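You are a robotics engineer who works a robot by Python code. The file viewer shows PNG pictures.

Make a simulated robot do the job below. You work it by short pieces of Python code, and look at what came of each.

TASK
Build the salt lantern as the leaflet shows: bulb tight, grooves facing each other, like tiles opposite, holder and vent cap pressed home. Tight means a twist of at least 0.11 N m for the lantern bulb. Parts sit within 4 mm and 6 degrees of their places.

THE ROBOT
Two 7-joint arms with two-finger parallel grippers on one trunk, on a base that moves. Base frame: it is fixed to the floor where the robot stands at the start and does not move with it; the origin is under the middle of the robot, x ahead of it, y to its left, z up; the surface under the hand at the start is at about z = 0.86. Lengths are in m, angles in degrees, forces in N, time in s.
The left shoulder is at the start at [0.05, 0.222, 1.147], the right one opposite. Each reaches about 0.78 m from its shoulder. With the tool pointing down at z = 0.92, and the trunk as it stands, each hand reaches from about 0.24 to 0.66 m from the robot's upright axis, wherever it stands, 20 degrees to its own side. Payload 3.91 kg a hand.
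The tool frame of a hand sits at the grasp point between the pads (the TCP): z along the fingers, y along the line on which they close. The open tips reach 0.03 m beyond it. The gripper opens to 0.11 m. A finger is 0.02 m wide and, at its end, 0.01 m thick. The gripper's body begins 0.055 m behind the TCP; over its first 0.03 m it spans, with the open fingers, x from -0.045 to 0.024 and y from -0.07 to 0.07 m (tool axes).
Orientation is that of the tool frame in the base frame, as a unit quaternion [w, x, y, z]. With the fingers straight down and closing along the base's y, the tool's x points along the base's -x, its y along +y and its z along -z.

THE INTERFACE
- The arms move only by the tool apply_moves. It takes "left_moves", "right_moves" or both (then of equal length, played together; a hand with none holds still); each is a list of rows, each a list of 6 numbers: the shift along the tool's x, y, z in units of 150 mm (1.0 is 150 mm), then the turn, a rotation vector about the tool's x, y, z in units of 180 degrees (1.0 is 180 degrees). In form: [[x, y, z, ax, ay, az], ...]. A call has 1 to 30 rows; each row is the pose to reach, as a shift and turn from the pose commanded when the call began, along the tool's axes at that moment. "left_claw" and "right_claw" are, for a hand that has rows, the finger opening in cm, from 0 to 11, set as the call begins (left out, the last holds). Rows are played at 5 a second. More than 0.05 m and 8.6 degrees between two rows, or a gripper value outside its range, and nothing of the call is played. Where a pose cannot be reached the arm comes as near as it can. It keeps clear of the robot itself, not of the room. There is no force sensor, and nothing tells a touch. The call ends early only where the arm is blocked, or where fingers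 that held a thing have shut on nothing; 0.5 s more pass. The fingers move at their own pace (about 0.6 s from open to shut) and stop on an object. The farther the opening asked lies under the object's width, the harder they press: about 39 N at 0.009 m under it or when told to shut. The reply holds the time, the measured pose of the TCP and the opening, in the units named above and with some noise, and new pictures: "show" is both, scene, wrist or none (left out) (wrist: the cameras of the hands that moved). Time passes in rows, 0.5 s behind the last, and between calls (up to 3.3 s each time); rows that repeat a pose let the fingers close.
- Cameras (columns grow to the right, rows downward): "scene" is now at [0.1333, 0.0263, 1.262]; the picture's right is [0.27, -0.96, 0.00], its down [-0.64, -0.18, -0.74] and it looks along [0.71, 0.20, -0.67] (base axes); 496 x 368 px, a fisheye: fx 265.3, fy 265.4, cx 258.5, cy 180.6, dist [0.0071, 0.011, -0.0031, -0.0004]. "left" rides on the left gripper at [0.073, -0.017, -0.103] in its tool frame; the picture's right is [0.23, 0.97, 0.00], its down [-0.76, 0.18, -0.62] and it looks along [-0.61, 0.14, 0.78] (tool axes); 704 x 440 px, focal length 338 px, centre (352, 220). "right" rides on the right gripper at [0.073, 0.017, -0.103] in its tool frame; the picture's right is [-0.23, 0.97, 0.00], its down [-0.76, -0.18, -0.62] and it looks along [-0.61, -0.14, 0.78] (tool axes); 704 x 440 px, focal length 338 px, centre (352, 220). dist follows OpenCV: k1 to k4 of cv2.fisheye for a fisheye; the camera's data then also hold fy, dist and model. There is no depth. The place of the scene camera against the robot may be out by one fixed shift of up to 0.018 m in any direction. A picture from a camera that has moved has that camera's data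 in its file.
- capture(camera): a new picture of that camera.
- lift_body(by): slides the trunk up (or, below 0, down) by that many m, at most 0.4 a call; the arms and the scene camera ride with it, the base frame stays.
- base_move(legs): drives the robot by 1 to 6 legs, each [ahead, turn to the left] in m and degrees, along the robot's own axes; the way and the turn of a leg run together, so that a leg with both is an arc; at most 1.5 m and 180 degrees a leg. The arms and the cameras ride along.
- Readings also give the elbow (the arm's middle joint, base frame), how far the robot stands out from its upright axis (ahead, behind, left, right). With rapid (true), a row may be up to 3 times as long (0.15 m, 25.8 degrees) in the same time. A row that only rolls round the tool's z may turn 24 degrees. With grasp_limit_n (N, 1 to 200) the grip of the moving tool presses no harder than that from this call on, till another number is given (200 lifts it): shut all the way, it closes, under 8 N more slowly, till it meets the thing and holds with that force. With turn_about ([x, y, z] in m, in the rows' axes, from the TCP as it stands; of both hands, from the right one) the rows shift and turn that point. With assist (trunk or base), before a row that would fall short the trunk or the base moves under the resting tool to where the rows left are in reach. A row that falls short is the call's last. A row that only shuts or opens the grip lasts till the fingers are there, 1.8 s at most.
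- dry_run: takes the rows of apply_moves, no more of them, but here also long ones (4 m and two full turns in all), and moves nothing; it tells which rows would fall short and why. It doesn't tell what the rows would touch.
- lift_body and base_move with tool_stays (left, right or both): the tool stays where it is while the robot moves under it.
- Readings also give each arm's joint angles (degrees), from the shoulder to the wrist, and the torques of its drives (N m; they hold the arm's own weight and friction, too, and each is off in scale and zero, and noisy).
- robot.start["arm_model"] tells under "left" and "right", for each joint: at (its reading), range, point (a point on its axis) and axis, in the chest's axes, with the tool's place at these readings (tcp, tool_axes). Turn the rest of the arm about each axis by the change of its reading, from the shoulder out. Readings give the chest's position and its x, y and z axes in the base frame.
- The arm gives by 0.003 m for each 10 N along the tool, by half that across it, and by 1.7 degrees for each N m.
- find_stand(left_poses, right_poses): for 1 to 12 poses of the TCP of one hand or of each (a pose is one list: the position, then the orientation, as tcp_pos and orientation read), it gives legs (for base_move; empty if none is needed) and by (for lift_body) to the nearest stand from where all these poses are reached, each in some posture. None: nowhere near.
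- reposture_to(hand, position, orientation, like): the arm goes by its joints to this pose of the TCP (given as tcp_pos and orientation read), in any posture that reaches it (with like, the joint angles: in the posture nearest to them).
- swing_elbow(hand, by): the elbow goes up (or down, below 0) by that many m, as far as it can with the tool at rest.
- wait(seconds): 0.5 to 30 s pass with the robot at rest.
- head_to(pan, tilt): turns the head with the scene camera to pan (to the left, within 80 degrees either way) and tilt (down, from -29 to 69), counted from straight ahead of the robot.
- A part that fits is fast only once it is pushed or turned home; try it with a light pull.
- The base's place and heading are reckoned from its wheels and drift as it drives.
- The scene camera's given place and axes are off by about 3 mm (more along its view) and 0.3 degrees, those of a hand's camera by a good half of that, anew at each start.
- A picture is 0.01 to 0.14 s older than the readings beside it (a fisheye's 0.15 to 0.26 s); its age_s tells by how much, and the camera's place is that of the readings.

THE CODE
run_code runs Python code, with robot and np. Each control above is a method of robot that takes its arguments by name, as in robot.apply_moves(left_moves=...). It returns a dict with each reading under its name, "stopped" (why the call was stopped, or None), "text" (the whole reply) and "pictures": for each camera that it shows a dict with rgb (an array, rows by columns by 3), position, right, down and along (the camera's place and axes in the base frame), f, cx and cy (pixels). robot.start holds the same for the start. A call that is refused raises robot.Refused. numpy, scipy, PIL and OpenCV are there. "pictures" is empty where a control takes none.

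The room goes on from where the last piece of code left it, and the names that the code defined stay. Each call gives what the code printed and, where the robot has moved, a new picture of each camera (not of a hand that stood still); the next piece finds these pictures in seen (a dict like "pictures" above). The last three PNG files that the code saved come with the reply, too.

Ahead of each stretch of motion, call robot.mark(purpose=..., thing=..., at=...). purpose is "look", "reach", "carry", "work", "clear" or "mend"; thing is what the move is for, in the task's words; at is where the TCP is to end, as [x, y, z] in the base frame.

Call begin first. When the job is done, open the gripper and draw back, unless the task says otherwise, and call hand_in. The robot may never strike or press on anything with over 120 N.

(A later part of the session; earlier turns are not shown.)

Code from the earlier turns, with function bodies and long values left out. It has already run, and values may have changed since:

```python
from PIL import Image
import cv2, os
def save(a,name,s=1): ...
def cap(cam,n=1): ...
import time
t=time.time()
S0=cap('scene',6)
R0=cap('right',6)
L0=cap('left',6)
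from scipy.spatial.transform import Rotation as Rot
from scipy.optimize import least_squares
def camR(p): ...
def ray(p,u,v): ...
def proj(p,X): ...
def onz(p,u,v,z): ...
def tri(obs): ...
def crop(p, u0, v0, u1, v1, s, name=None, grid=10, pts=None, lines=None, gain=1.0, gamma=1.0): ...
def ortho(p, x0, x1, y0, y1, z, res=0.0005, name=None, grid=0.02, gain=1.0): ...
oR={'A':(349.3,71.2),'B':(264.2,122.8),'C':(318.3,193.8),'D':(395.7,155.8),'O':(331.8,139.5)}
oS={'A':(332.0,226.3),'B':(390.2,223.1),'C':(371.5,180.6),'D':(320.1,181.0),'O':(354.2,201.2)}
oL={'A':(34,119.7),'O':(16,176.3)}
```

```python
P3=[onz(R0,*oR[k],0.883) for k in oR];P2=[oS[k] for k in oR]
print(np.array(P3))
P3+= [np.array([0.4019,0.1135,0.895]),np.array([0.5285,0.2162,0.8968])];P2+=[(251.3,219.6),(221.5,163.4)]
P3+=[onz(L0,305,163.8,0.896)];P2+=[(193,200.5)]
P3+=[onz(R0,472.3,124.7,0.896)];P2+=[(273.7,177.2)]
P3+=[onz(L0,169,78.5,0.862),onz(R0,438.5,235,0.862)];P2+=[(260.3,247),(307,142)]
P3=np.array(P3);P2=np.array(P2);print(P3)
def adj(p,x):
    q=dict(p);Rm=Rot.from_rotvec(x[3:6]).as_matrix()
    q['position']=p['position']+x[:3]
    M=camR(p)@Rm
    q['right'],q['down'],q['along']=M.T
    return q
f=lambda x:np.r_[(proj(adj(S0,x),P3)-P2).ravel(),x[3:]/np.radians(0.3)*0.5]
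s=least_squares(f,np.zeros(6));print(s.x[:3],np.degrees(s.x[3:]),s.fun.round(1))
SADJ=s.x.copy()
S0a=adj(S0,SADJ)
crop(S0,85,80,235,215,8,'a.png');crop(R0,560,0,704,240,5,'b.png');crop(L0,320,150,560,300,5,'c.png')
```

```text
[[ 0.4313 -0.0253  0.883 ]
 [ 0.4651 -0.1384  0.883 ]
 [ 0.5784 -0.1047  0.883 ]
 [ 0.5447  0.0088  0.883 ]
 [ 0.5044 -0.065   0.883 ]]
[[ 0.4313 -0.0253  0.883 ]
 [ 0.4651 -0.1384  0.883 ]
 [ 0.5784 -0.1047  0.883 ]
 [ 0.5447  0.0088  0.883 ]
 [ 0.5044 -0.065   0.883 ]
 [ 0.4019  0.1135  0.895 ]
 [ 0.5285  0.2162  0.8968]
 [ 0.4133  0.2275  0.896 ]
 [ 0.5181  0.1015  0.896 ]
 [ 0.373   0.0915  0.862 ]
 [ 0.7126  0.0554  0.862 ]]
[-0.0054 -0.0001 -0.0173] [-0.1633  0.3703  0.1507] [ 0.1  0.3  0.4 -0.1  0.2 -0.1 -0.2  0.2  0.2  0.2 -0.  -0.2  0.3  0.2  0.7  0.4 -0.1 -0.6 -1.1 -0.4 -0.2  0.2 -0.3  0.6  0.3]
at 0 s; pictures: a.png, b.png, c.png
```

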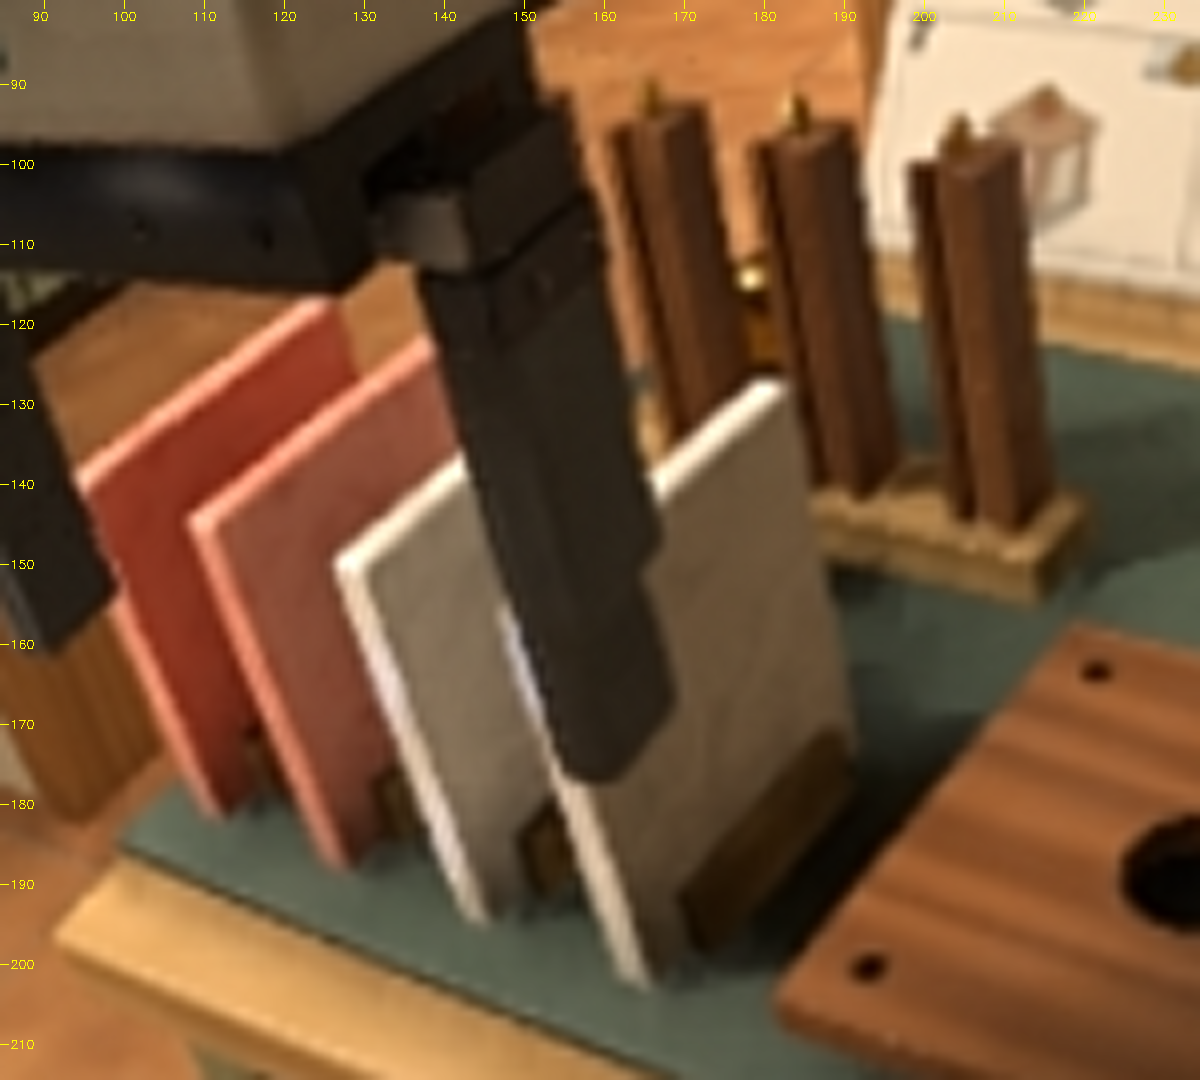

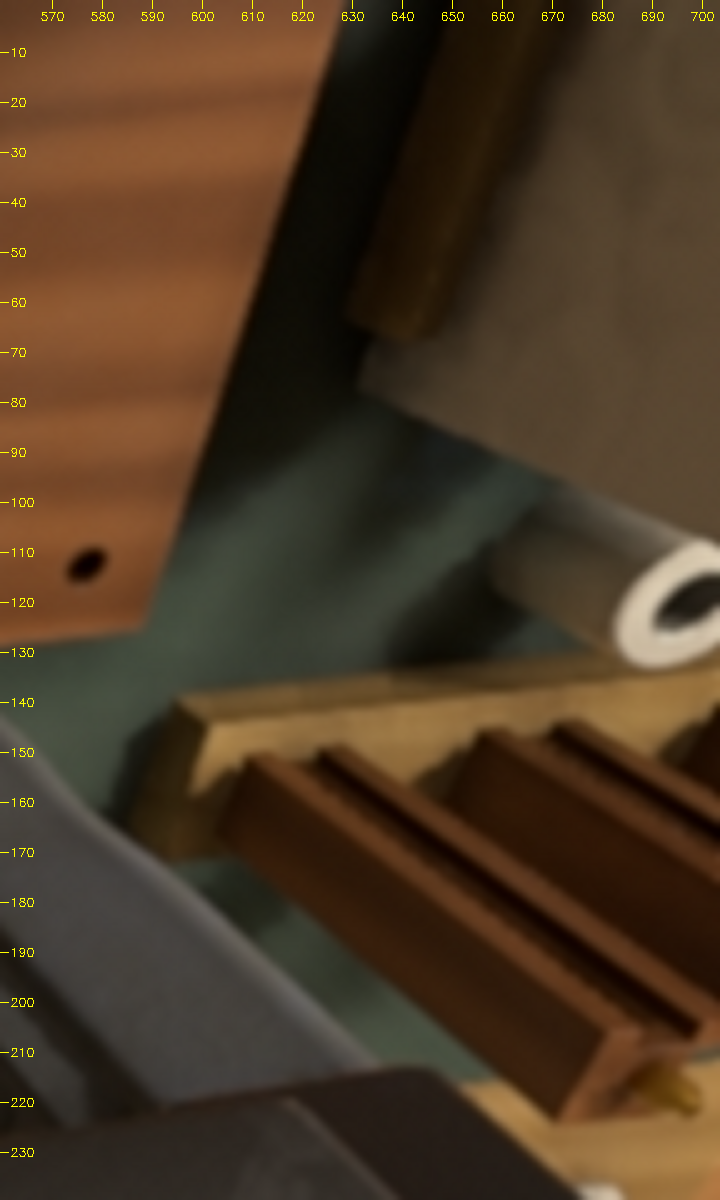

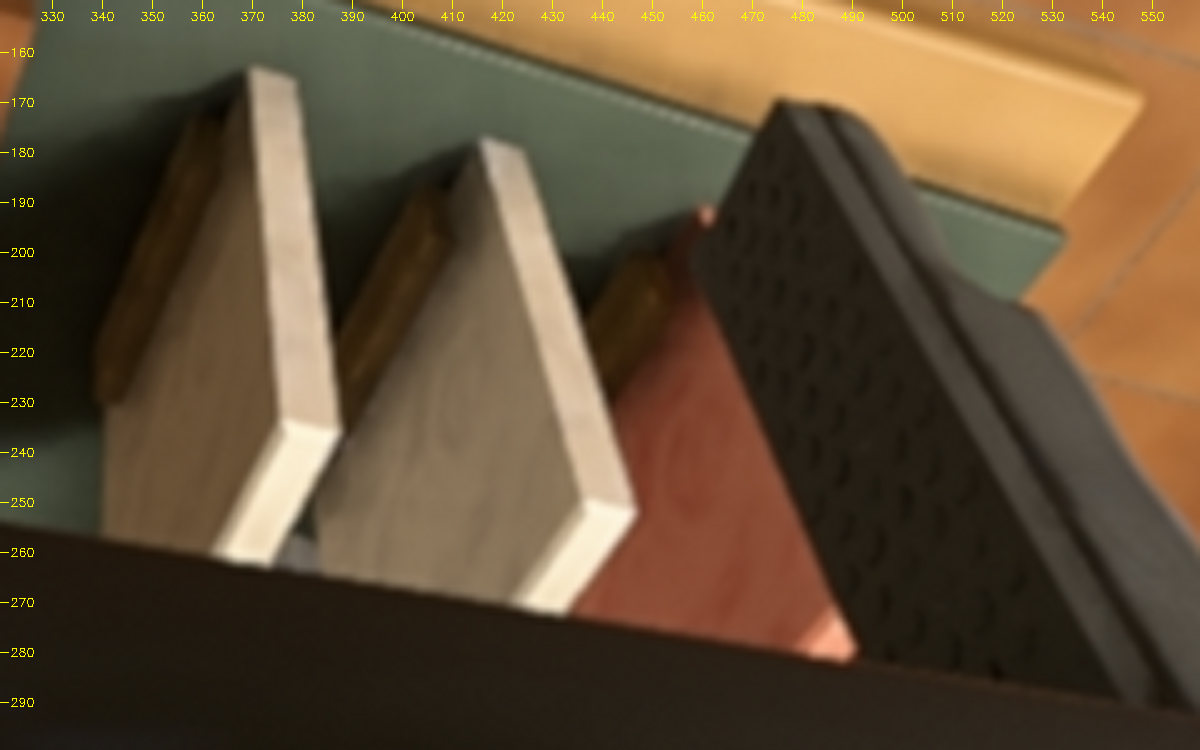

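```python
print('tile1 bottom front',onz(L0,369.5,162.5,0.862),onz(L0,378.5,165,0.862))
print('tile2 bottom front',onz(L0,415.5,177,0.862),onz(L0,424.5,179.5,0.862))
print('tile1 bottom back',onz(R0,631,77,0.862))
print('tile2 top front',tri([(L0,441.5,250.7),(S0a,128,150)]))
for n,(u,v) in {'t1':(164,202.3),'t2':(144,194.5),'t3':(127,188),'t4':(112.3,181.5)}.items(): print(n,onz(S0a,u,v,0.862))
for z in [0.975,0.98,0.985]:
    print(z,[onz(S0a,u,v,z) for u,v in [(128,150),(109.5,144.7),(95,139.5),(180.7,127.3),(124,117)]])
print('post1 pin',tri([(R0,698,221.5),(S0a,204.5,94)]))
print('post1 corner top',tri([(R0,682.5,205),(S0a,207,101.5)]))
print('post1 corner bot',tri([(R0,609,150.5),(S0a,211,145.5)]))
print('rack corner',onz(R0,595,138.5,0.862),tri([(R0,602,143.5),(S0a,213.5,149.5)]))
print('holder bottom',onz(R0,666,108,0.862),[onz(R0,698,119.5,z) for z in (0.9,0.905,0.91,0.915)])
print('bulb top',tri([(R0,488,196),(S0a,277,139.7)]),onz(S0a,275.7,166,0.862))
print('cap',[onz(S0a,178.3,114,z) for z in (0.88,0.9,0.92)])
print('leaflet',onz(S0a,324,133,0.86),onz(S0a,194,110,0.86))
crop(S0,255,130,300,180,16,'a.png');crop(R0,450,140,520,210,12,'b.png');crop(S0,190,18,345,135,8,'c.png',grid=0)
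```

```text
tile1 bottom front [0.4155 0.2946 0.862 ] [0.4162 0.305  0.862 ]
tile2 bottom front [0.4215 0.3495 0.862 ] [0.4223 0.3605 0.862 ]
tile1 bottom back [0.5176 0.2914 0.862 ]
tile2 top front (array([0.4134, 0.3484, 0.9904]), [array([-0.5,  0.9]), array([-0.3,  0.4])])
t1 [0.4192 0.3063 0.862 ]
t2 [0.4259 0.3629 0.862 ]
t3 [0.4314 0.4165 0.862 ]
t4 [0.4389 0.4703 0.862 ]
0.975 [array([0.4318, 0.3681, 0.975 ]), array([0.4382, 0.4256, 0.975 ]), array([0.4475, 0.481 , 0.975 ]), array([0.5286, 0.3012, 0.975 ]), array([0.5463, 0.4735, 0.975 ])]
0.98 [array([0.4261, 0.3618, 0.98  ]), array([0.4325, 0.4182, 0.98  ]), array([0.4416, 0.4725, 0.98  ]), array([0.5212, 0.2961, 0.98  ]), array([0.5386, 0.4652, 0.98  ])]
0.985 [array([0.4205, 0.3554, 0.985 ]), array([0.4267, 0.4108, 0.985 ]), array([0.4357, 0.4641, 0.985 ]), array([0.5138, 0.291 , 0.985 ]), array([0.5308, 0.4569, 0.985 ])]
post1 pin (array([0.6078, 0.2797, 1.0174]), [array([-1.9, -0.5]), array([-0.4, -0.4])])
post1 corner top (array([0.5917, 0.2673, 1.0079]), [array([-2.1, -0.5]), array([-0.5, -0.5])])
post1 corner bot (array([0.5955, 0.2706, 0.8886]), [array([0.7, 0.1]), array([0.2, 0.2])])
rack corner [0.5907 0.2665 0.862 ] (array([0.5837, 0.2598, 0.8876]), [array([-0., -0.]), array([-0.,  0.])])
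holder bottom [0.5673 0.3434 0.862 ] [array([0.5686, 0.3519, 0.9   ]), array([0.5654, 0.3472, 0.905 ]), array([0.5622, 0.3424, 0.91  ]), array([0.5591, 0.3377, 0.915 ])]
bulb top (array([0.6017, 0.1127, 0.9278]), [array([1.5, 0.1]), array([0.7, 0.4])]) [0.5934 0.1125 0.862 ]
cap [array([0.7404, 0.4464, 0.88  ]), array([0.7068, 0.4233, 0.9   ]), array([0.6732, 0.4003, 0.92  ])]
leaflet [0.7771 0.0138 0.86  ] [0.8094 0.4298 0.86  ]
at 0 s; pictures: a.png, b.png, c.png
```

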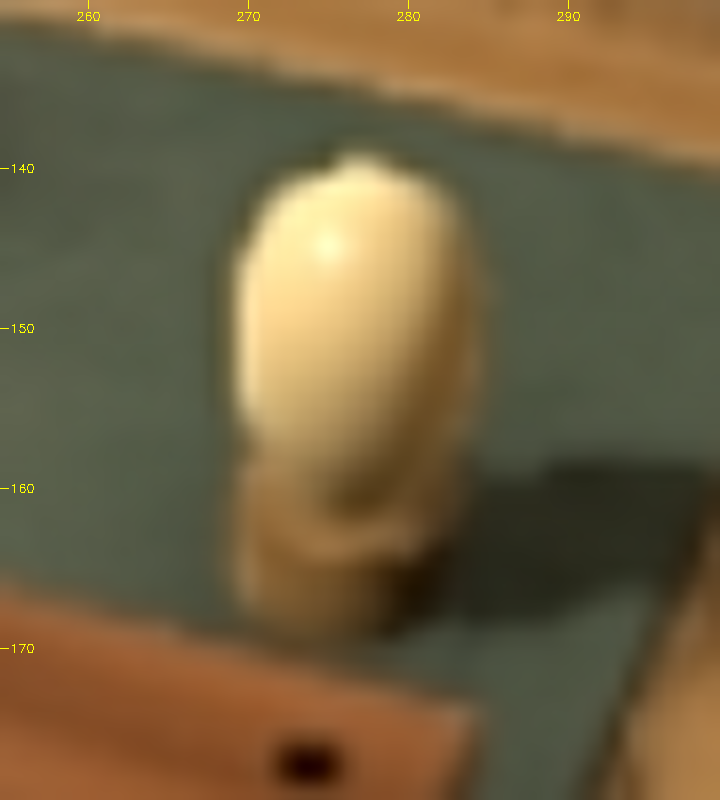

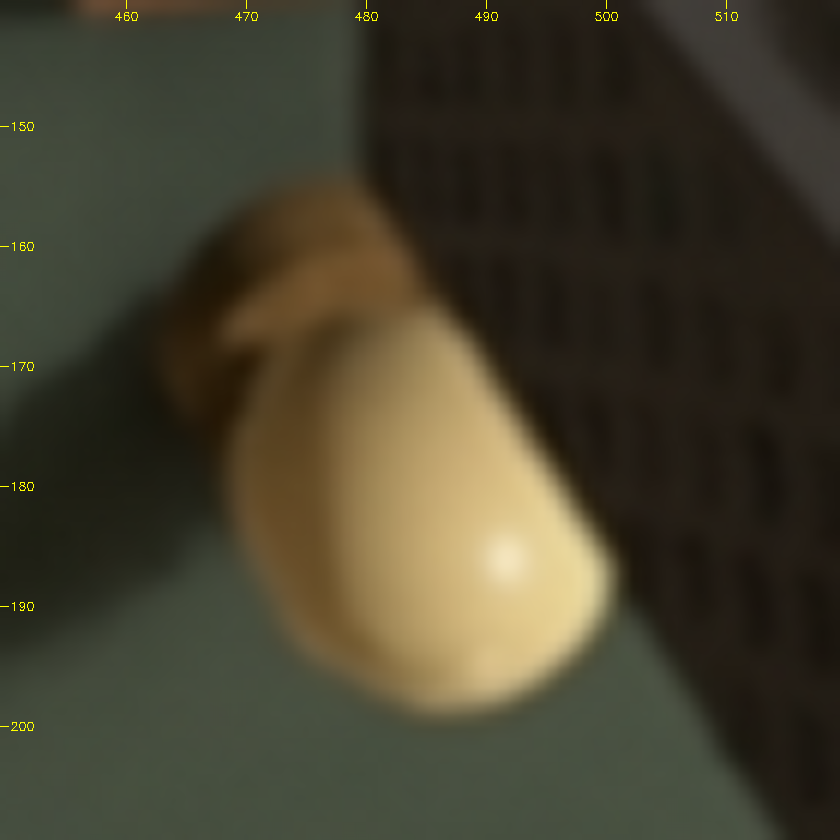

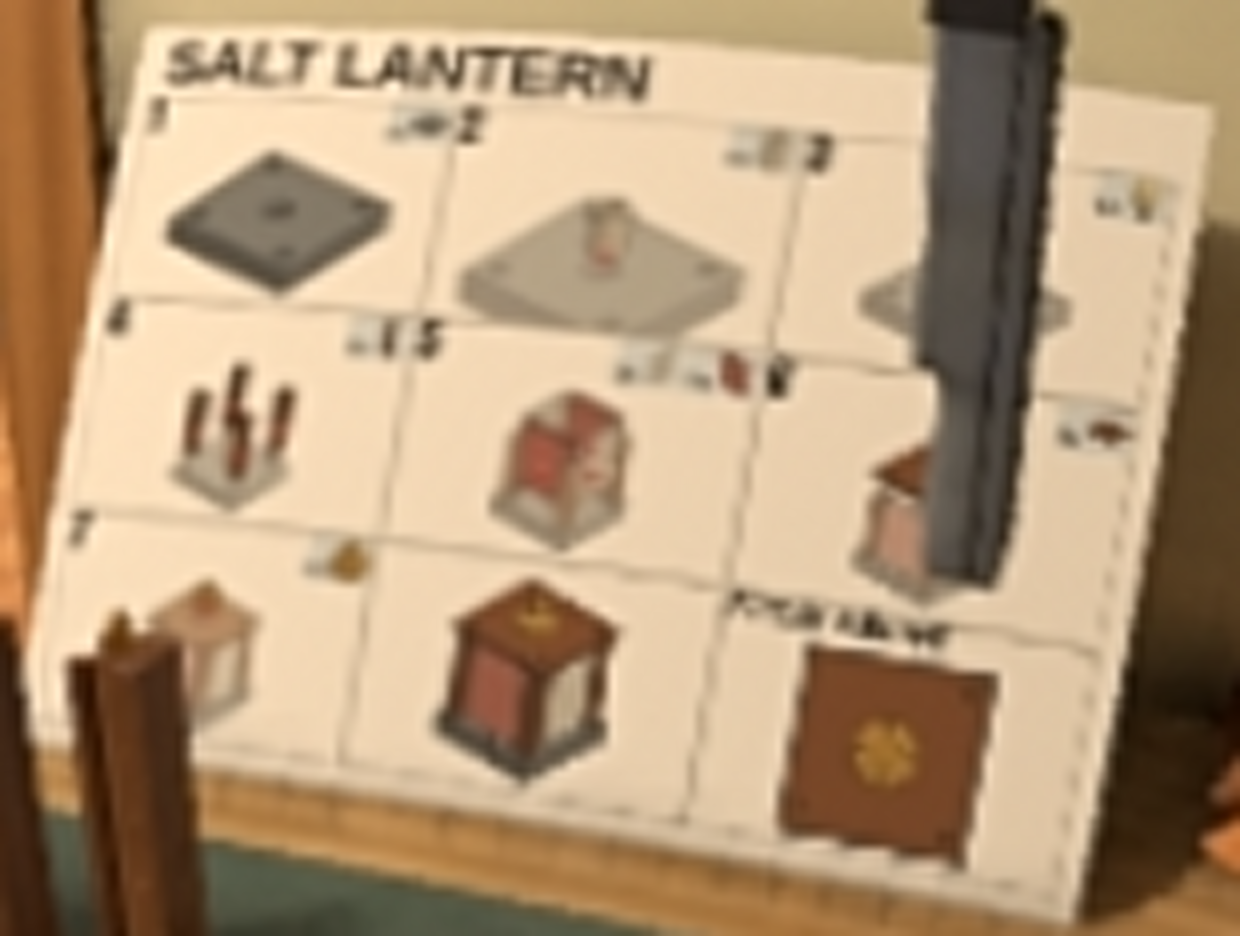

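```python
print('leg foot',onz(S0a,186,319,0),'bucket',onz(S0a,248,289,0),'basket',onz(S0a,365,331,0),onz(S0a,303,293,0.25))
print('table edge',onz(S0a,92,197,0.86),onz(S0a,300,273,0.86),onz(S0a,490,308,0.86))
AM=robot.start['arm_model']
def fk(side,q,full=False):
    m=AM[side];Rm=np.eye(3);t=np.zeros(3);pts=[]
    for i in range(7):
        a=np.array(m['axis'][i]);a=a/np.linalg.norm(a);p=np.array(m['point'][i])
        pts.append(Rm@p+t)
        Ri=Rot.from_rotvec(a*np.radians(q[i]-m['at'][i])).as_matrix()
        t=t+Rm@(p-Ri@p);Rm=Rm@Ri
    out=(Rm@np.array(m['tcp'])+t,Rm@np.array(m['tool_axes']).T)
    return out+(np.array(pts),) if full else out
RD=np.diag([-1.,1,-1])
def Rz(a): return Rot.from_euler('z',a,degrees=True).as_matrix()
def Ry(a): return Rot.from_euler('y',a,degrees=True).as_matrix()
def Rx(a): return Rot.from_euler('x',a,degrees=True).as_matrix()
def down(yaw): return Rz(yaw)@RD
def q2R(q): return Rot.from_quat([q[1],q[2],q[3],q[0]]).as_matrix()
def R2q(R): q=Rot.from_matrix(R).as_quat();return [float(q[3]),float(q[0]),float(q[1]),float(q[2])]
def ik(side,p,R,chest,q0):
    lo,hi=np.array(AM[side]['range']).T
    def f(q):
        a,b=fk(side,q)
        return np.r_[(a+chest-p)*1000,np.degrees(Rot.from_matrix(b@R.T).as_rotvec())*3,(q-q0)*0.01]
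    s=least_squares(f,np.clip(q0,lo+1,hi-1),bounds=(lo,hi))
    return s.x,np.abs(s.fun[:6]).max()
q0=np.array(AM['left']['at'])
for ch in [np.array([0.12,0,1.147]),np.array([0.12,0,1.22])]:
  print(ch)
  for n,p,y in [('holder',(0.565,0.343,0.92),-6),('O',(0.504,-0.065,0.93),0),('bulb',(0.6,0.113,0.92),0),('post4',(0.625,0.435,1.0),-6),('C',(0.578,-0.105,1.05),17),('tile1',(0.466,0.295,0.98),-6),('tile1up',(0.466,0.295,1.16),-6),('tileBC',(0.52,-0.12,1.16),17),('cap',(0.69,0.41,0.92),0)]:
    q,e=ik('left',np.array(p),down(y),ch,q0);print(n,q.round(0),round(e,2),fk('left',q,True)[2][3]+ch)
ps=[robot.capture(camera='left')['pictures']['left'] for _ in range(8)]
print(np.array([np.r_[p['position'],p['along']] for p in ps]))
```

```text
leg foot [0.4101 0.46   0.    ] bucket [0.659  0.2238 0.    ] basket [ 0.5582 -0.3855  0.    ] [ 0.5896 -0.0334  0.25  ]
table edge [0.3804 0.4916 0.86  ] [0.3408 0.0143 0.86  ] [ 0.3182 -0.3576  0.86  ]
[0.12  0.    1.147]
holder [-53. 129.  30.  98. 111. -60.  23.] 0.0 [0.3352 0.4485 1.2494]
O [-66. 147.  62. 122.  98. -42.  84.] 91.93 [0.4106 0.3695 1.2439]
bulb [-66. 147.  53. 101. 106. -55.  58.] 22.26 [0.4108 0.371  1.241 ]
post4 [-54. 130.  35.  69. 121. -76.  -1.] 0.0 [0.343  0.4414 1.2519]
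C [-66. 147.  76. 111. 106. -51.  92.] 105.72 [0.4096 0.368  1.2486]
tile1 [-31. 120.  25. 125. 106. -69.  40.] 0.0 [0.2651 0.4769 1.2696]
tile1up [-15. 125.  38. 111. 128. -94.  32.] 0.0 [0.2317 0.4602 1.3159]
tileBC [-62. 147.  90. 112. 115. -60.  97.] 103.48 [0.401  0.3676 1.2673]
cap [-66. 147.  20.  57. 144. -59.  -4.] 9.61 [0.4091 0.3785 1.2329]
[0.12 0.   1.22]
holder [-65. 131.  30.  94. 108. -50.  24.] 0.0 [0.362  0.439  1.2915]
O [-66. 147.  52. 124.  91. -33.  85.] 110.47 [0.4108 0.3711 1.3138]
bulb [-66. 147.  41. 105. 102. -39.  60.] 36.97 [0.4107 0.3732 1.3108]
post4 [-63. 130.  35.  70. 120. -66.  -1.] 0.0 [0.3567 0.4419 1.2966]
C [-66. 147.  67. 114. 102. -42.  93.] 115.97 [0.4103 0.3689 1.3185]
tile1 [-44. 122.  23. 124.  96. -57.  45.] 0.0 [0.2972 0.4708 1.3248]
tile1up [-19. 121.  33. 119. 120. -85.  35.] 0.0 [0.2389 0.4725 1.3669]
tileBC [-66. 147.  84. 115. 109. -55.  99.] 105.17 [0.4088 0.3677 1.324 ]
cap [-66. 147.  12.  68. 147. -40.  -3.] 26.39 [0.4081 0.3808 1.3046]
[[ 0.2445  0.2351  1.188   0.607   0.1419 -0.7819]
 [ 0.2445  0.2351  1.188   0.607   0.1419 -0.7819]
 [ 0.2445  0.2351  1.188   0.607   0.1419 -0.7819]
 [ 0.2445  0.2351  1.188   0.607   0.1419 -0.7819]
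 [ 0.2445  0.2351  1.188   0.607   0.1419 -0.7819]
 [ 0.2445  0.2351  1.188   0.607   0.1419 -0.7819]
 [ 0.2445  0.2351  1.188   0.607   0.1419 -0.7819]
 [ 0.2445  0.2351  1.188   0.607   0.1419 -0.7819]]
at 0 s; pictures: none, as the robot has not moved
```

```python
print('cup',onz(R0,10,190,0.88),onz(R0,10,190,0.93),'tray',onz(R0,45,205,0.87),onz(R0,112,288,0.87),onz(R0,20,303,0.87))
print('wood tray',onz(S0a,468,136,0.88),onz(S0a,483,180,0.88))
qn=np.array([90,25,69,85,75,-100,0.])
for ch in [np.array([0.12,0,1.147])]:
  for q0 in ([90,25,69,85,75,-100,0.],[90,25,-69,85,75,-100,0.],[90,25,69,85,-75,100,0.],[90,25,-69,85,-75,100,0.],[90,25,69,85,75,100,0.],[90,25,69,85,-75,-100,0.]):
    print(q0)
    for n,p,y in [('holder',(0.565,0.343,0.92),-6),('O',(0.504,-0.065,0.93),0),('post4',(0.625,0.435,1.0),-6),('C',(0.578,-0.105,1.05),17),('tile1up',(0.466,0.295,1.16),-6),('tileBC',(0.52,-0.12,1.16),17)]:
        q,e=ik('left',np.array(p),down(y),ch,np.array(q0));print('  ',n,q.round(0),round(e,2),fk('left',q,True)[2][3]+ch)
```

```text
cup [ 0.4766 -0.5196  0.88  ] [ 0.4582 -0.4535  0.93  ] tray [ 0.5139 -0.5049  0.87  ] [ 0.6984 -0.5311  0.87  ] [ 0.6963 -0.7283  0.87  ]
wood tray [ 0.9287 -0.5016  0.88  ] [ 0.6809 -0.4532  0.88  ]
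[90, 25, 69, 85, 75, -100, 0.0]
   holder [  39.   47.  -23.   98.   59. -115.   18.] 0.0 [0.3156 0.4355 0.9978]
   O [  60.   -3.  -63.   90.   57. -115.   78.] 0.0 [0.4322 0.1913 1.0082]
   post4 [  65.   50.  -35.   69.   60. -115.   -1.] 0.01 [0.3592 0.442  1.0773]
   C [  84.  -15.  -57.   58.   65. -115.   83.] 0.01 [0.4525 0.1287 1.1261]
   tile1up [ 121.   65.  -85.  111.  115. -115.   45.] 0.01 [0.291  0.4847 1.2206]
   tileBC [ 105.  -15.  -65.   59.   92. -115.   94.] 0.01 [0.4418 0.1295 1.2276]
[90, 25, -69, 85, 75, -100, 0.0]
   holder [ 71.  64. -73.  98.  82. -91.  27.] 0.0 [0.3116 0.4814 1.1053]
   O [  70.    2.  -74.   90.   70. -105.   83.] 0.0 [0.4528 0.211  1.0527]
   post4 [  82.   58.  -68.   69.   80. -103.    4.] 0.0 [0.3441 0.4638 1.1296]
   C [  90.  -12.  -68.   58.   78. -109.   85.] 0.0 [0.4573 0.1423 1.1526]
   tile1up [ 121.   65.  -85.  111.  115. -115.   45.] 0.0 [0.291  0.4847 1.2206]
   tileBC [ 105.  -15.  -65.   59.   92. -115.   94.] 0.0 [0.4418 0.1295 1.2276]
[90, 25, 69, 85, -75, 100, 0.0]
   holder [ 57. -23.  54.  98. 119. 113. 115.] 0.01 [0.4126 0.1208 1.0061]
   O [  65.   -0.  -68.   90. -117.  110.  -99.] 0.0 [0.4429 0.202  1.0283]
   post4 [118.  -1. 129.  70.  48.  70. 124.] 0.0 [0.4384 0.2323 1.2768]
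   C [  84.  -15.  -57.   58. -115.  115.  -97.] 0.0 [0.4525 0.1289 1.1261]
   tile1up [167. -23. 145. 111.  27.  74. 133.] 0.01 [0.2484 0.1164 1.4147]
   tileBC [105. -15. -65.  59. -88. 115. -86.] 0.01 [0.4419 0.1297 1.2276]
[90, 25, -69, 85, -75, 100, 0.0]
   holder [  79.   65.  -82.   98.  -95.   88. -153.] 0.01 [0.3125 0.483  1.1213]
   O [ 85.   4. -90.  90. -95.  90. -93.] 0.0 [0.4672 0.2215 1.1218]
   post4 [  95.   60.  -90.   72.  -90.   95. -172.] 5.63 [0.3358 0.4697 1.1626]
   C [ 97. -10. -81.  58. -88. 101. -94.] 0.0 [0.4572 0.1518 1.1866]
   tile1up [ 121.   66.  -85.  111.  -65.  115. -135.] 0.0 [0.2909 0.4848 1.2205]
   tileBC [108. -13. -71.  59. -82. 111. -86.] 0.0 [0.4389 0.1356 1.2427]
[90, 25, 69, 85, 75, 100, 0.0]
   holder [112. -23. 126.  98.  71.  62. 110.] 0.01 [0.4345 0.1207 1.2404]
   O [ 82. -23. 147.   2.  52. 106. 172.] 103.67 [0.4432 0.1159 1.0921]
   post4 [ 91.  -9.  82.  70.  92.  98. 113.] 0.0 [0.4671 0.196  1.153 ]
   C [104. -23. 147.  19.  65. 102. 172.] 115.19 [0.4437 0.1159 1.1997]
   tile1up [167. -23. 145. 111.  27.  74. 133.] 0.01 [0.2484 0.1164 1.4147]
   tileBC [118. -23. 147.  15.  65. 115. 172.] 142.24 [0.4238 0.1159 1.2621]
[90, 25, 69, 85, -75, -100, 0.0]
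   holder [  57.  -23.   54.   98.  -61. -113.  -65.] 0.0 [0.4126 0.1208 1.0062]
   O [  83.  -23.  147.    2. -127. -108.   24.] 99.7 [0.4441 0.1159 1.0964]
   post4 [  79.   -5.   63.   69.  -69. -110.  -64.] 0.0 [0.4642 0.2135 1.0983]
   C [ 100.  -23.  147.    2. -120. -109.   45.] 63.45 [0.447  0.1159 1.1781]
   tile1up [ 167.  -23.  145.  111. -153.  -74.  -47.] 0.01 [0.2485 0.1164 1.4146]
   tileBC [ 114.  -23.  147.    2. -109. -115.   52.] 95.1 [0.4313 0.1159 1.2439]
at 0 s; pictures: none, as the robot has not moved
```

```python
robot.mark(purpose='look',thing='room to the right of the lantern base',at=[0.403,-0.018,1.169])
r=robot.head_to(pan=-14,tilt=36);print(r['text'])
S1=adj(cap('scene',3),SADJ)
crop(S1,0,0,496,368,3,'a.png',grid=20)
for n,q1 in [('h',ik('left',np.array([0.53,0.345,1.11]),down(-6),np.array([0.12,0,1.217]),np.array([100,60,-90,95,95,-95,30.]))[0])]:
    print(q1.round(0))
    for t in np.linspace(0,1,11):
        a,b,c=fk('left',np.array(AM['left']['at'])*(1-t)+t*q1,True);print((a+[0.12,0,1.217]).round(3),b[:,2].round(2),(c[3]+[0.12,0,1.217]).round(2))
```

```text
time_s: 1.4
left_tcp_pos: [0.3144, 0.2521, 1.0856]
left_orientation: [0.001, 0.0, 1.0, 0.0]
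left_grip_width: 0.1099
left_joint angles: [-17.5, 124.5, 34.9, 127.2, 124.1, -80.5, 50.2]
left_joint torques: [5.59, 7.67, 5.66, -2.12, 0.09, -0.03, -0.06]
left_elbow: [0.1193, 0.461, 1.3124]
right_tcp_pos: [0.403, -0.0184, 1.1687]
right_orientation: [0.0, 0.001, 1.0, 0.0]
right_grip_width: 0.1101
right_joint angles: [105.6, 12.4, -69.0, 84.7, -75.6, 114.9, -101.6]
right_joint torques: [12.1, 1.34, 5.19, -0.28, -0.05, 0.06, 0.08]
right_elbow: [0.3316, -0.2714, 1.2367]
trunk travel left (down, up): [-0.389, 0.093]
robot x, y, heading: [0.0015, 0.0027, -0.0]
stands out: [0.448, 0.293, 0.534, 0.335]
chest position: [-0.0003, -0.0007, 1.1476]
chest axes: [[1.0, 0.0, 0.0], [0.0, 1.0, 0.0], [0.0, 0.0, 1.0]]
head pan, tilt: [-13.9, 36.0]
[ 102.   70.  -89.  105.   97. -101.   30.]
[0.436 0.252 1.156] [ 0. -0. -1.] [0.24 0.46 1.38]
[0.442 0.299 1.165] [ 0.05 -0.02 -1.  ] [0.2  0.48 1.37]
[0.442 0.337 1.165] [ 0.09 -0.06 -0.99] [0.18 0.49 1.34]
[0.442 0.365 1.157] [ 0.11 -0.11 -0.99] [0.16 0.51 1.31]
[0.444 0.38  1.143] [ 0.12 -0.17 -0.98] [0.16 0.51 1.28]
[0.452 0.385 1.127] [ 0.11 -0.22 -0.97] [0.16 0.52 1.25]
[0.464 0.38  1.112] [ 0.09 -0.25 -0.96] [0.18 0.52 1.23]
[0.479 0.37  1.101] [ 0.06 -0.25 -0.97] [0.21 0.52 1.21]
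[0.497 0.358 1.097] [ 0.03 -0.21 -0.98] [0.24 0.51 1.21]
[0.514 0.348 1.099] [ 0.01 -0.12 -0.99] [0.27 0.5  1.22]
[0.53  0.345 1.11 ] [-0. -0. -1.] [0.29 0.49 1.24]
at 1 s; pictures: scene, a.png
```

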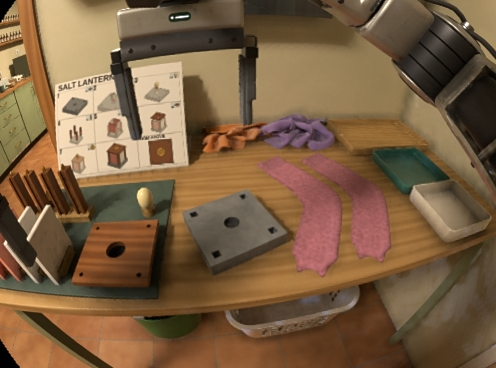

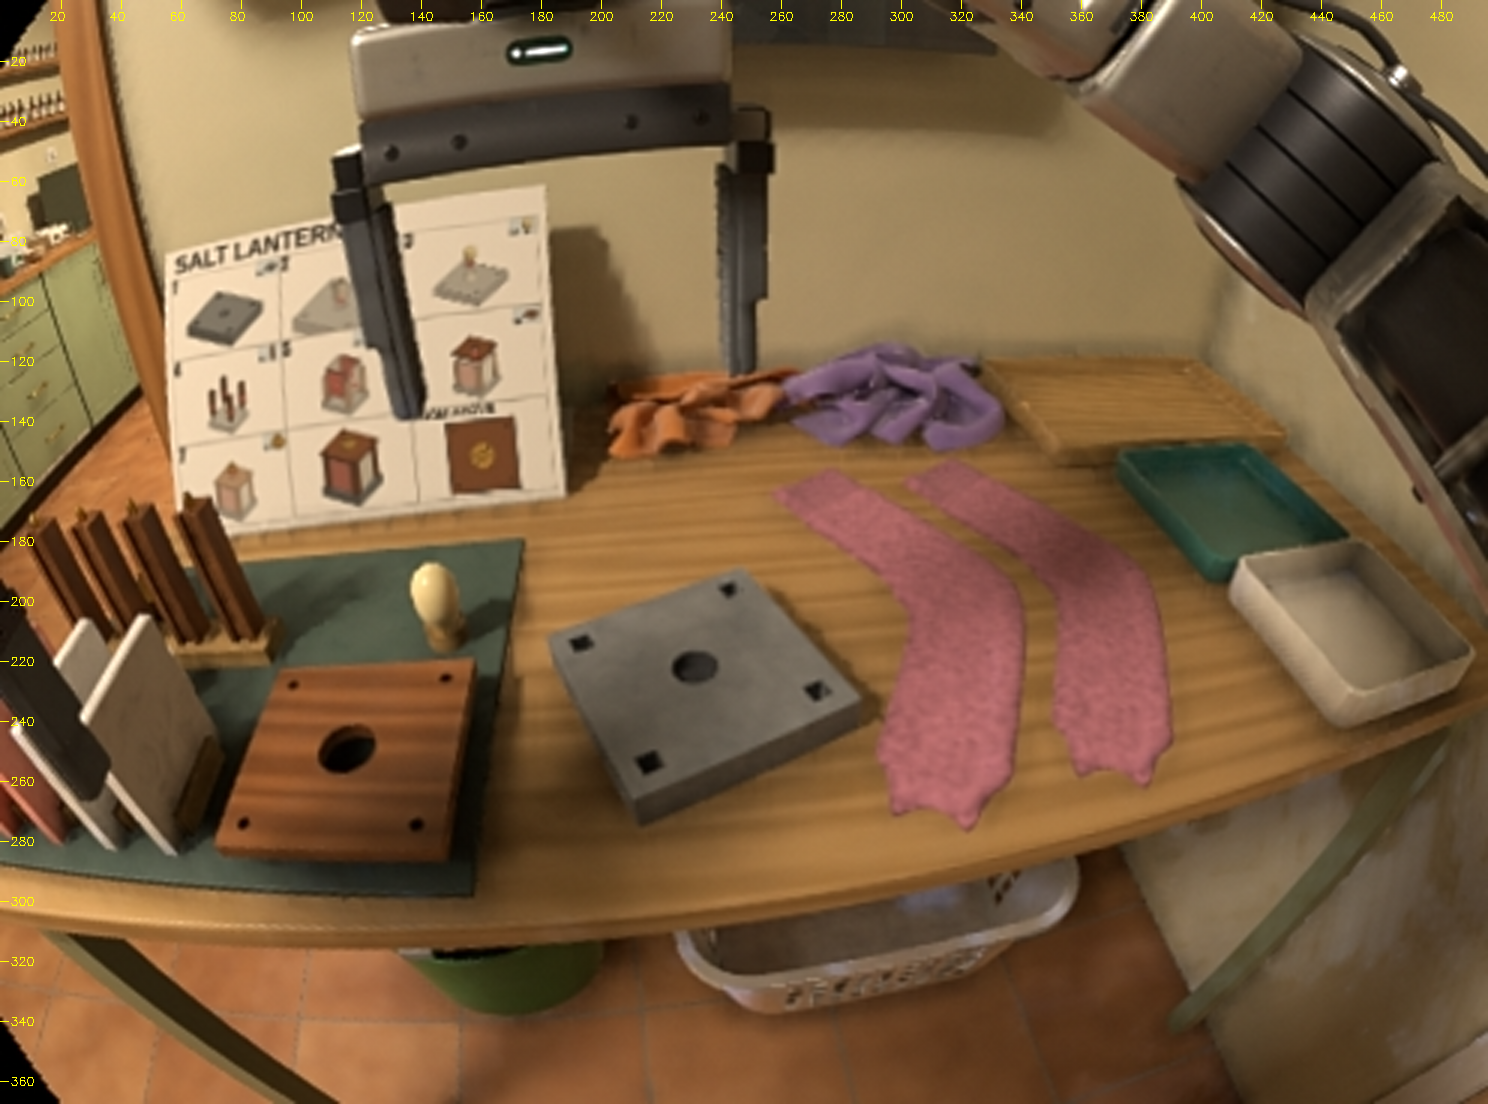

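```python
def mount(side):
    p=robot.start['pictures'][side];R=q2R(robot.start[side+'_orientation'])
    return R.T@(p['position']-np.array(robot.start[side+'_tcp_pos'])),R.T@camR(p)
for s_ in ('left','right'): print(mount(s_))
print(robot.start['left_orientation'],robot.start['left_tcp_pos'])
def vcam(side,p,R):
    t,M=mount(side);M=R@M
    return dict(position=p+R@t,right=M[:,0],down=M[:,1],along=M[:,2],f=338.1,cx=352.,cy=220.)
O=np.array([0.5047,-0.065,0.883]);TH=16.7
def side_pose(az,pitch): return Rz(az)@Ry(-(90-pitch))@RD
def boxlines(c,R,h):
    c=np.array(c);L=[]
    import itertools
    for ax in range(3):
        o=[i for i in range(3) if i!=ax]
        for s1,s2 in itertools.product((-1,1),(-1,1)):
            a=np.zeros(3);a[o[0]]=s1*h[o[0]];a[o[1]]=s2*h[o[1]];b=a.copy();a[ax]=-h[ax];b[ax]=h[ax]
            L.append(np.array([c+R@a,c+R@b]))
    return L
Rp=side_pose(TH+90,5);pp=O+Rz(TH)@np.array([0,-0.22,0]);pp[2]=1.025
print(Rp,pp)
vc=vcam('right',pp,Rp);print(vc['position'])
L=boxlines(O+[0,0,0.07],Rz(TH),[0.071,0.071,0.07])
crop(R0,0,0,704,440,1.5,'a.png',grid=0,lines=[proj(vc,l) for l in L])
ch=np.array([0.12,0,1.217]);rng=np.random.default_rng(0);qr=np.array(AM['right']['at'])
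lo,hi=np.array(AM['right']['range']).T
for i in range(16):
    q,e=ik('right',pp,Rp,ch,qr if i==0 else np.r_[qr[:4]*rng.uniform(0.2,1.2,4),rng.uniform(lo,hi)[4:]])
    if e<0.1: print(q.round(0),(fk('right',q,True)[2][3]+ch).round(2))
```

```text
(array([ 0.0697, -0.017 , -0.1025]), array([[ 0.2271, -0.7628, -0.6054],
       [ 0.9739,  0.1774,  0.1419],
       [-0.0009, -0.6219,  0.7831]]))
(array([ 0.0712,  0.0186, -0.1047]), array([[-0.2253, -0.7623, -0.6068],
       [ 0.9743, -0.1773, -0.139 ],
       [-0.0016, -0.6225,  0.7826]]))
[0.001, 0.0, 1.0, 0.0] [0.3144, 0.2521, 1.0856]
[[ 0.025  -0.9578 -0.2863]
 [-0.0835 -0.2874  0.9542]
 [-0.9962  0.     -0.0872]] [ 0.5679 -0.2757  1.025 ]
[ 0.5819 -0.3869  0.9632]
[  90.   46. -137.   54. -164. -102. -129.] [ 0.38 -0.43  1.2 ]
[ 48.  47. -45.  54. -36. 108.  81.] [ 0.34 -0.43  1.09]
[  41.   39.  -20.   54.  127. -115.  -91.] [ 0.34 -0.4   1.05]
[  47.   46.  -41.   54.  141. -109.  -97.] [ 0.34 -0.43  1.08]
[  41.   39.  -20.   54.  127. -115.  -91.] [ 0.34 -0.4   1.05]
[  41.   39.  -20.   54.  127. -115.  -91.] [ 0.34 -0.4   1.05]
[ 57.  51. -67.  54. -24. 104.  74.] [ 0.34 -0.44  1.12]
[ 71.  53. -95.  54.  -8. 101.  65.] [ 0.36 -0.45  1.15]
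[ 41.  39. -20.  55. -53. 115.  89.] [ 0.34 -0.4   1.05]
[  41.   39.  -20.   54.  127. -115.  -91.] [ 0.34 -0.4   1.05]
[  45.   44.  -36.   54.  138. -110.  -96.] [ 0.34 -0.42  1.07]
[ 54.  50. -60.  54. -27. 105.  77.] [ 0.34 -0.44  1.11]
[ 59.  51. -69.  54. -22. 104.  74.] [ 0.34 -0.44  1.12]
[  90.   46. -137.   54. -164. -102. -129.] [ 0.38 -0.43  1.2 ]
[ 60.  52. -72.  54. -21. 103.  73.] [ 0.35 -0.44  1.12]
at 1 s; pictures: a.png
```

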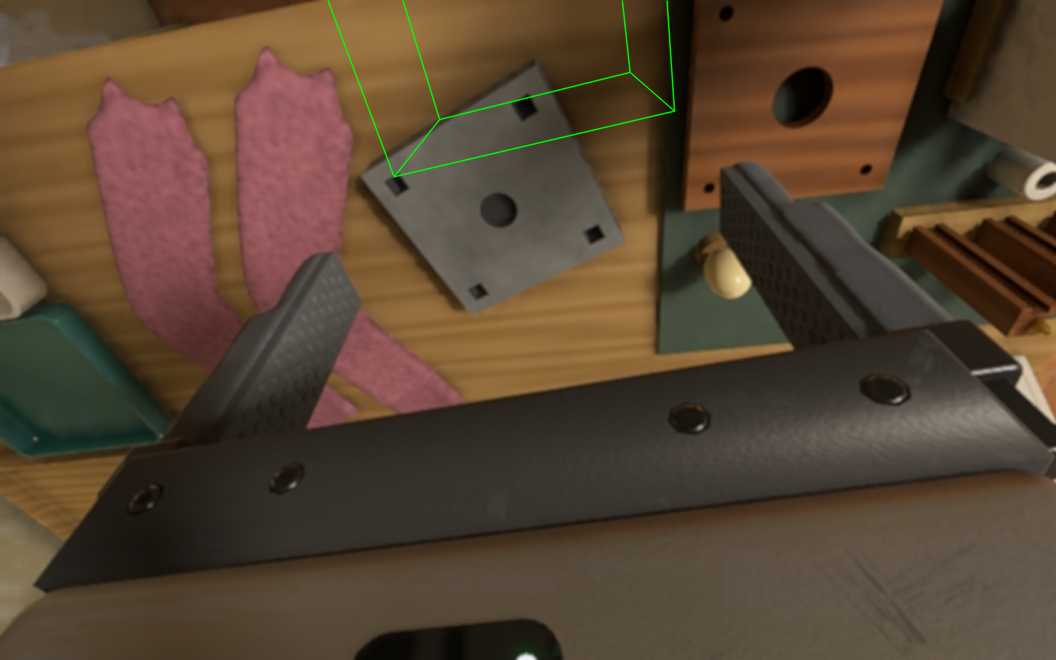

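```python
def side_pose(az,pitch): return Rz(az)@Ry(-(90-pitch))@RD@Rz(180)
Rp=side_pose(TH+90,6);pp=O+Rz(TH)@np.array([0.005,-0.22,0]);pp[2]=1.02
vc=vcam('right',pp,Rp);print(pp,vc['position'])
crop(R0,0,0,704,440,1.5,'a.png',grid=0,lines=[proj(vc,l) for l in L])
q,e=ik('right',pp,Rp,ch,np.array([71,53,-95,54,-8,101,-115.]));print(q,e)
ST={'r':r}
CMD={s:(np.array(robot.start[s+'_tcp_pos']),q2R(robot.start[s+'_orientation'])) for s in ('left','right')}
from scipy.spatial.transform import Slerp
def rows_from(side,poses):
    p0,R0_=CMD[side]
    return [list(map(float,np.r_[R0_.T@(p-p0)/0.15,Rot.from_matrix(R0_.T@R).as_rotvec()/np.pi])) for p,R in poses]
d=robot.dry_run(right_moves=rows_from('right',[(pp-[0.12,0,0.07],Rp)]));print(d['text'])
```

```text
[ 0.5727 -0.2743  1.02  ] [ 0.6183 -0.3616  1.1018]
[  71.3876   51.2001  -95.3292   52.6028   -8.877   101.6121 -114.8457] 0.00013812078321548198
every row is in reach
at 1 s; pictures: scene, a.png
```

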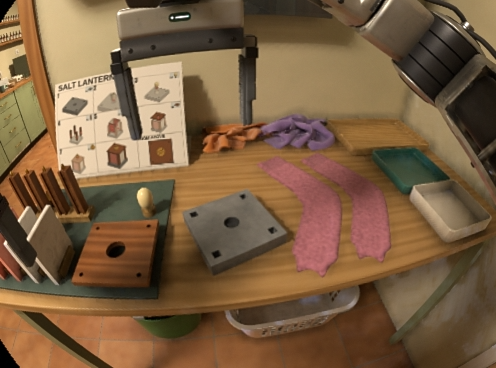

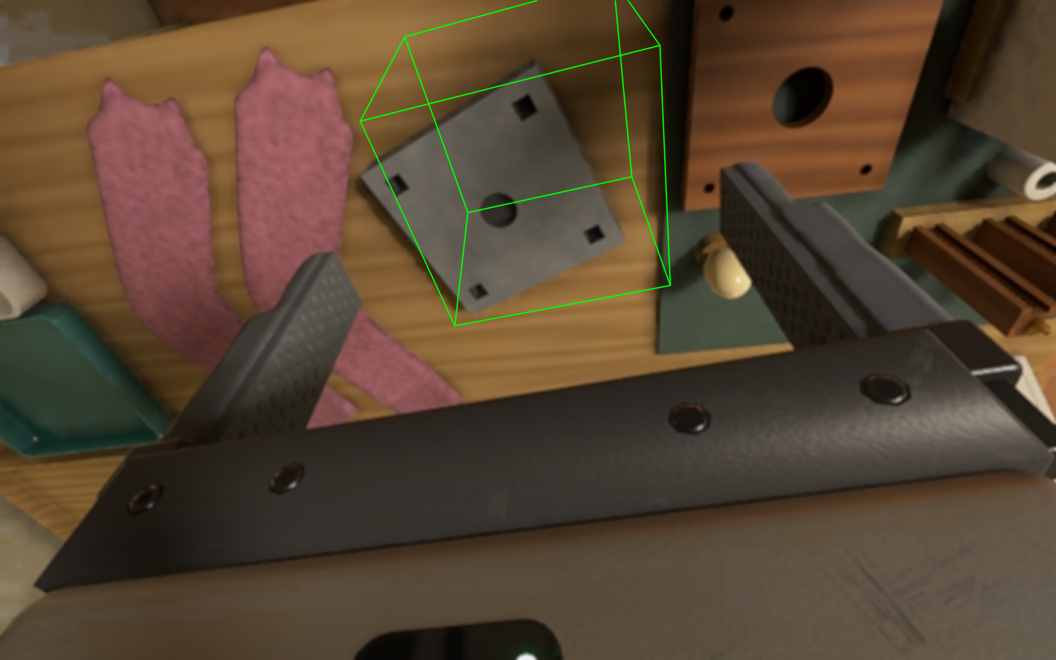

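```python
LOG=[]
def rep(r,sides=('left','right')):
    ST['r']=r;LOG.append((r,{k:(v[0].copy(),v[1].copy()) for k,v in CMD.items()}))
    print('t',r['time_s'],'stopped',r['stopped'],'chest',r['chest position'])
    for s in sides:
        p=np.array(r[s+'_tcp_pos']);R=q2R(r[s+'_orientation'])
        print(s,p,'err mm',((p-CMD[s][0])*1000).round(1),'deg',np.degrees(Rot.from_matrix(R@CMD[s][1].T).as_rotvec()).round(2),'w',r[s+'_grip_width'],'\n   q',r[s+'_joint angles'],'tau',r[s+'_joint torques'])
robot.mark(purpose='reach',thing='lantern parts on the mat',at=[0.434,0.252,1.156])
r=robot.lift_body(by=0.07);print(r['stopped'])
r=robot.base_move(legs=[[0.12,0]]);print(r['text'])
for s_ in CMD: CMD[s_]=(np.array(r[s_+'_tcp_pos']),q2R(r[s_+'_orientation']))
ST['r']=r
```

```text
None
time_s: 4.3
left_tcp_pos: [0.4344, 0.2524, 1.1555]
left_orientation: [0.001, 0.0, 1.0, 0.0]
left_grip_width: 0.1099
left_joint angles: [-17.4, 124.6, 34.9, 127.2, 124.2, -80.5, 50.2]
left_joint torques: [5.83, 7.39, 5.69, -2.29, 0.08, 0.0, -0.07]
left_elbow: [0.2392, 0.4598, 1.3837]
right_tcp_pos: [0.5204, -0.0187, 1.239]
right_orientation: [0.0, 0.001, 1.0, 0.0]
right_grip_width: 0.1101
right_joint angles: [106.0, 12.4, -69.3, 84.6, -75.3, 114.7, -101.6]
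right_joint torques: [12.07, 1.89, 5.13, -0.5, -0.05, 0.09, 0.04]
right_elbow: [0.4486, -0.269, 1.3027]
trunk travel left (down, up): [-0.458, 0.024]
robot x, y, heading: [0.1172, -0.0039, -0.2]
stands out: [0.448, 0.293, 0.534, 0.335]
chest position: [0.1188, -0.001, 1.216]
chest axes: [[1.0, -0.0014, -0.0006], [0.0014, 1.0, 0.0], [0.0006, 0.0, 1.0]]
head pan, tilt: [-13.9, 36.0]
at 4 s; pictures: scene, right, left
```

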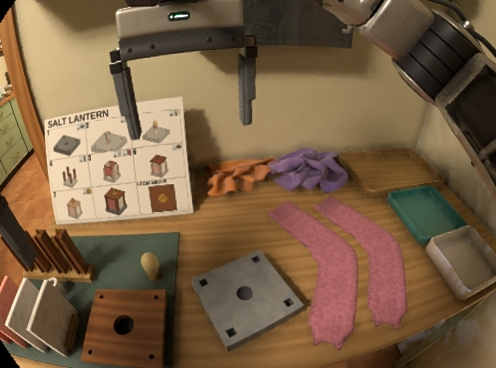

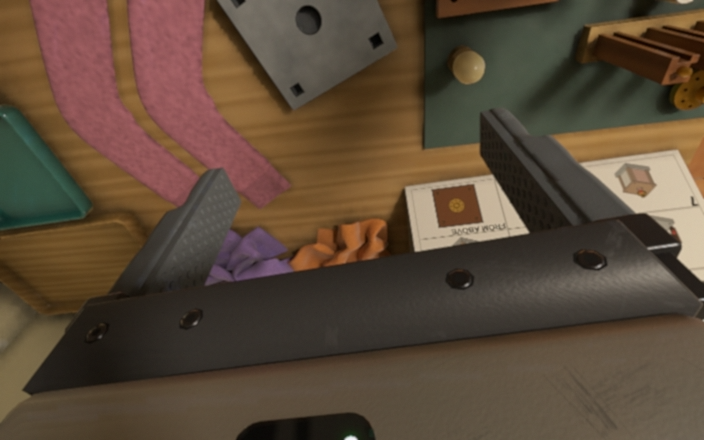

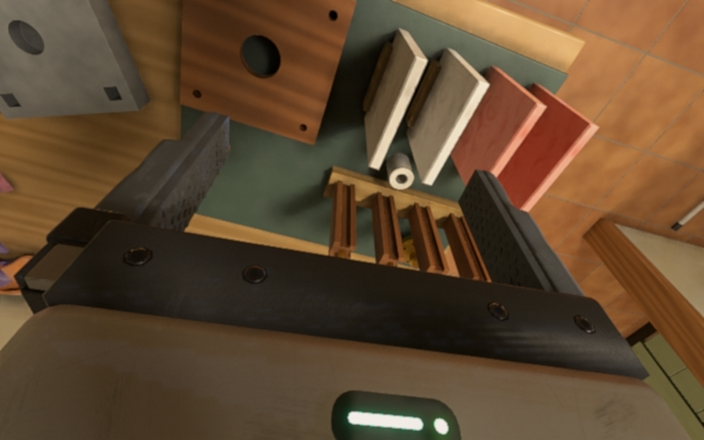

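```python
S2=cap('scene',4);R2=cap('right',4);L2=cap('left',4)
for a,b in ((R0,R2),(L0,L2)): print(b['position']-a['position'],np.degrees(Rot.from_matrix(camR(b)@camR(a).T).as_rotvec()))
print(S2['position'],S1['position']-SADJ[:3])
crop(L2,310,20,610,290,4,'a.png');crop(R2,560,0,704,125,8,'b.png');crop(R2,395,145,704,260,4,'c.png')
```

```text
[0.118  0.     0.0686] [-0.1099  0.0175 -0.0564]
[ 0.119  -0.0001  0.07  ] [ 0.0369 -0.1069  0.011 ]
[ 0.2577 -0.0246  1.3416] [ 0.139  -0.0246  1.2725]
at 4 s; pictures: a.png, b.png, c.png
```

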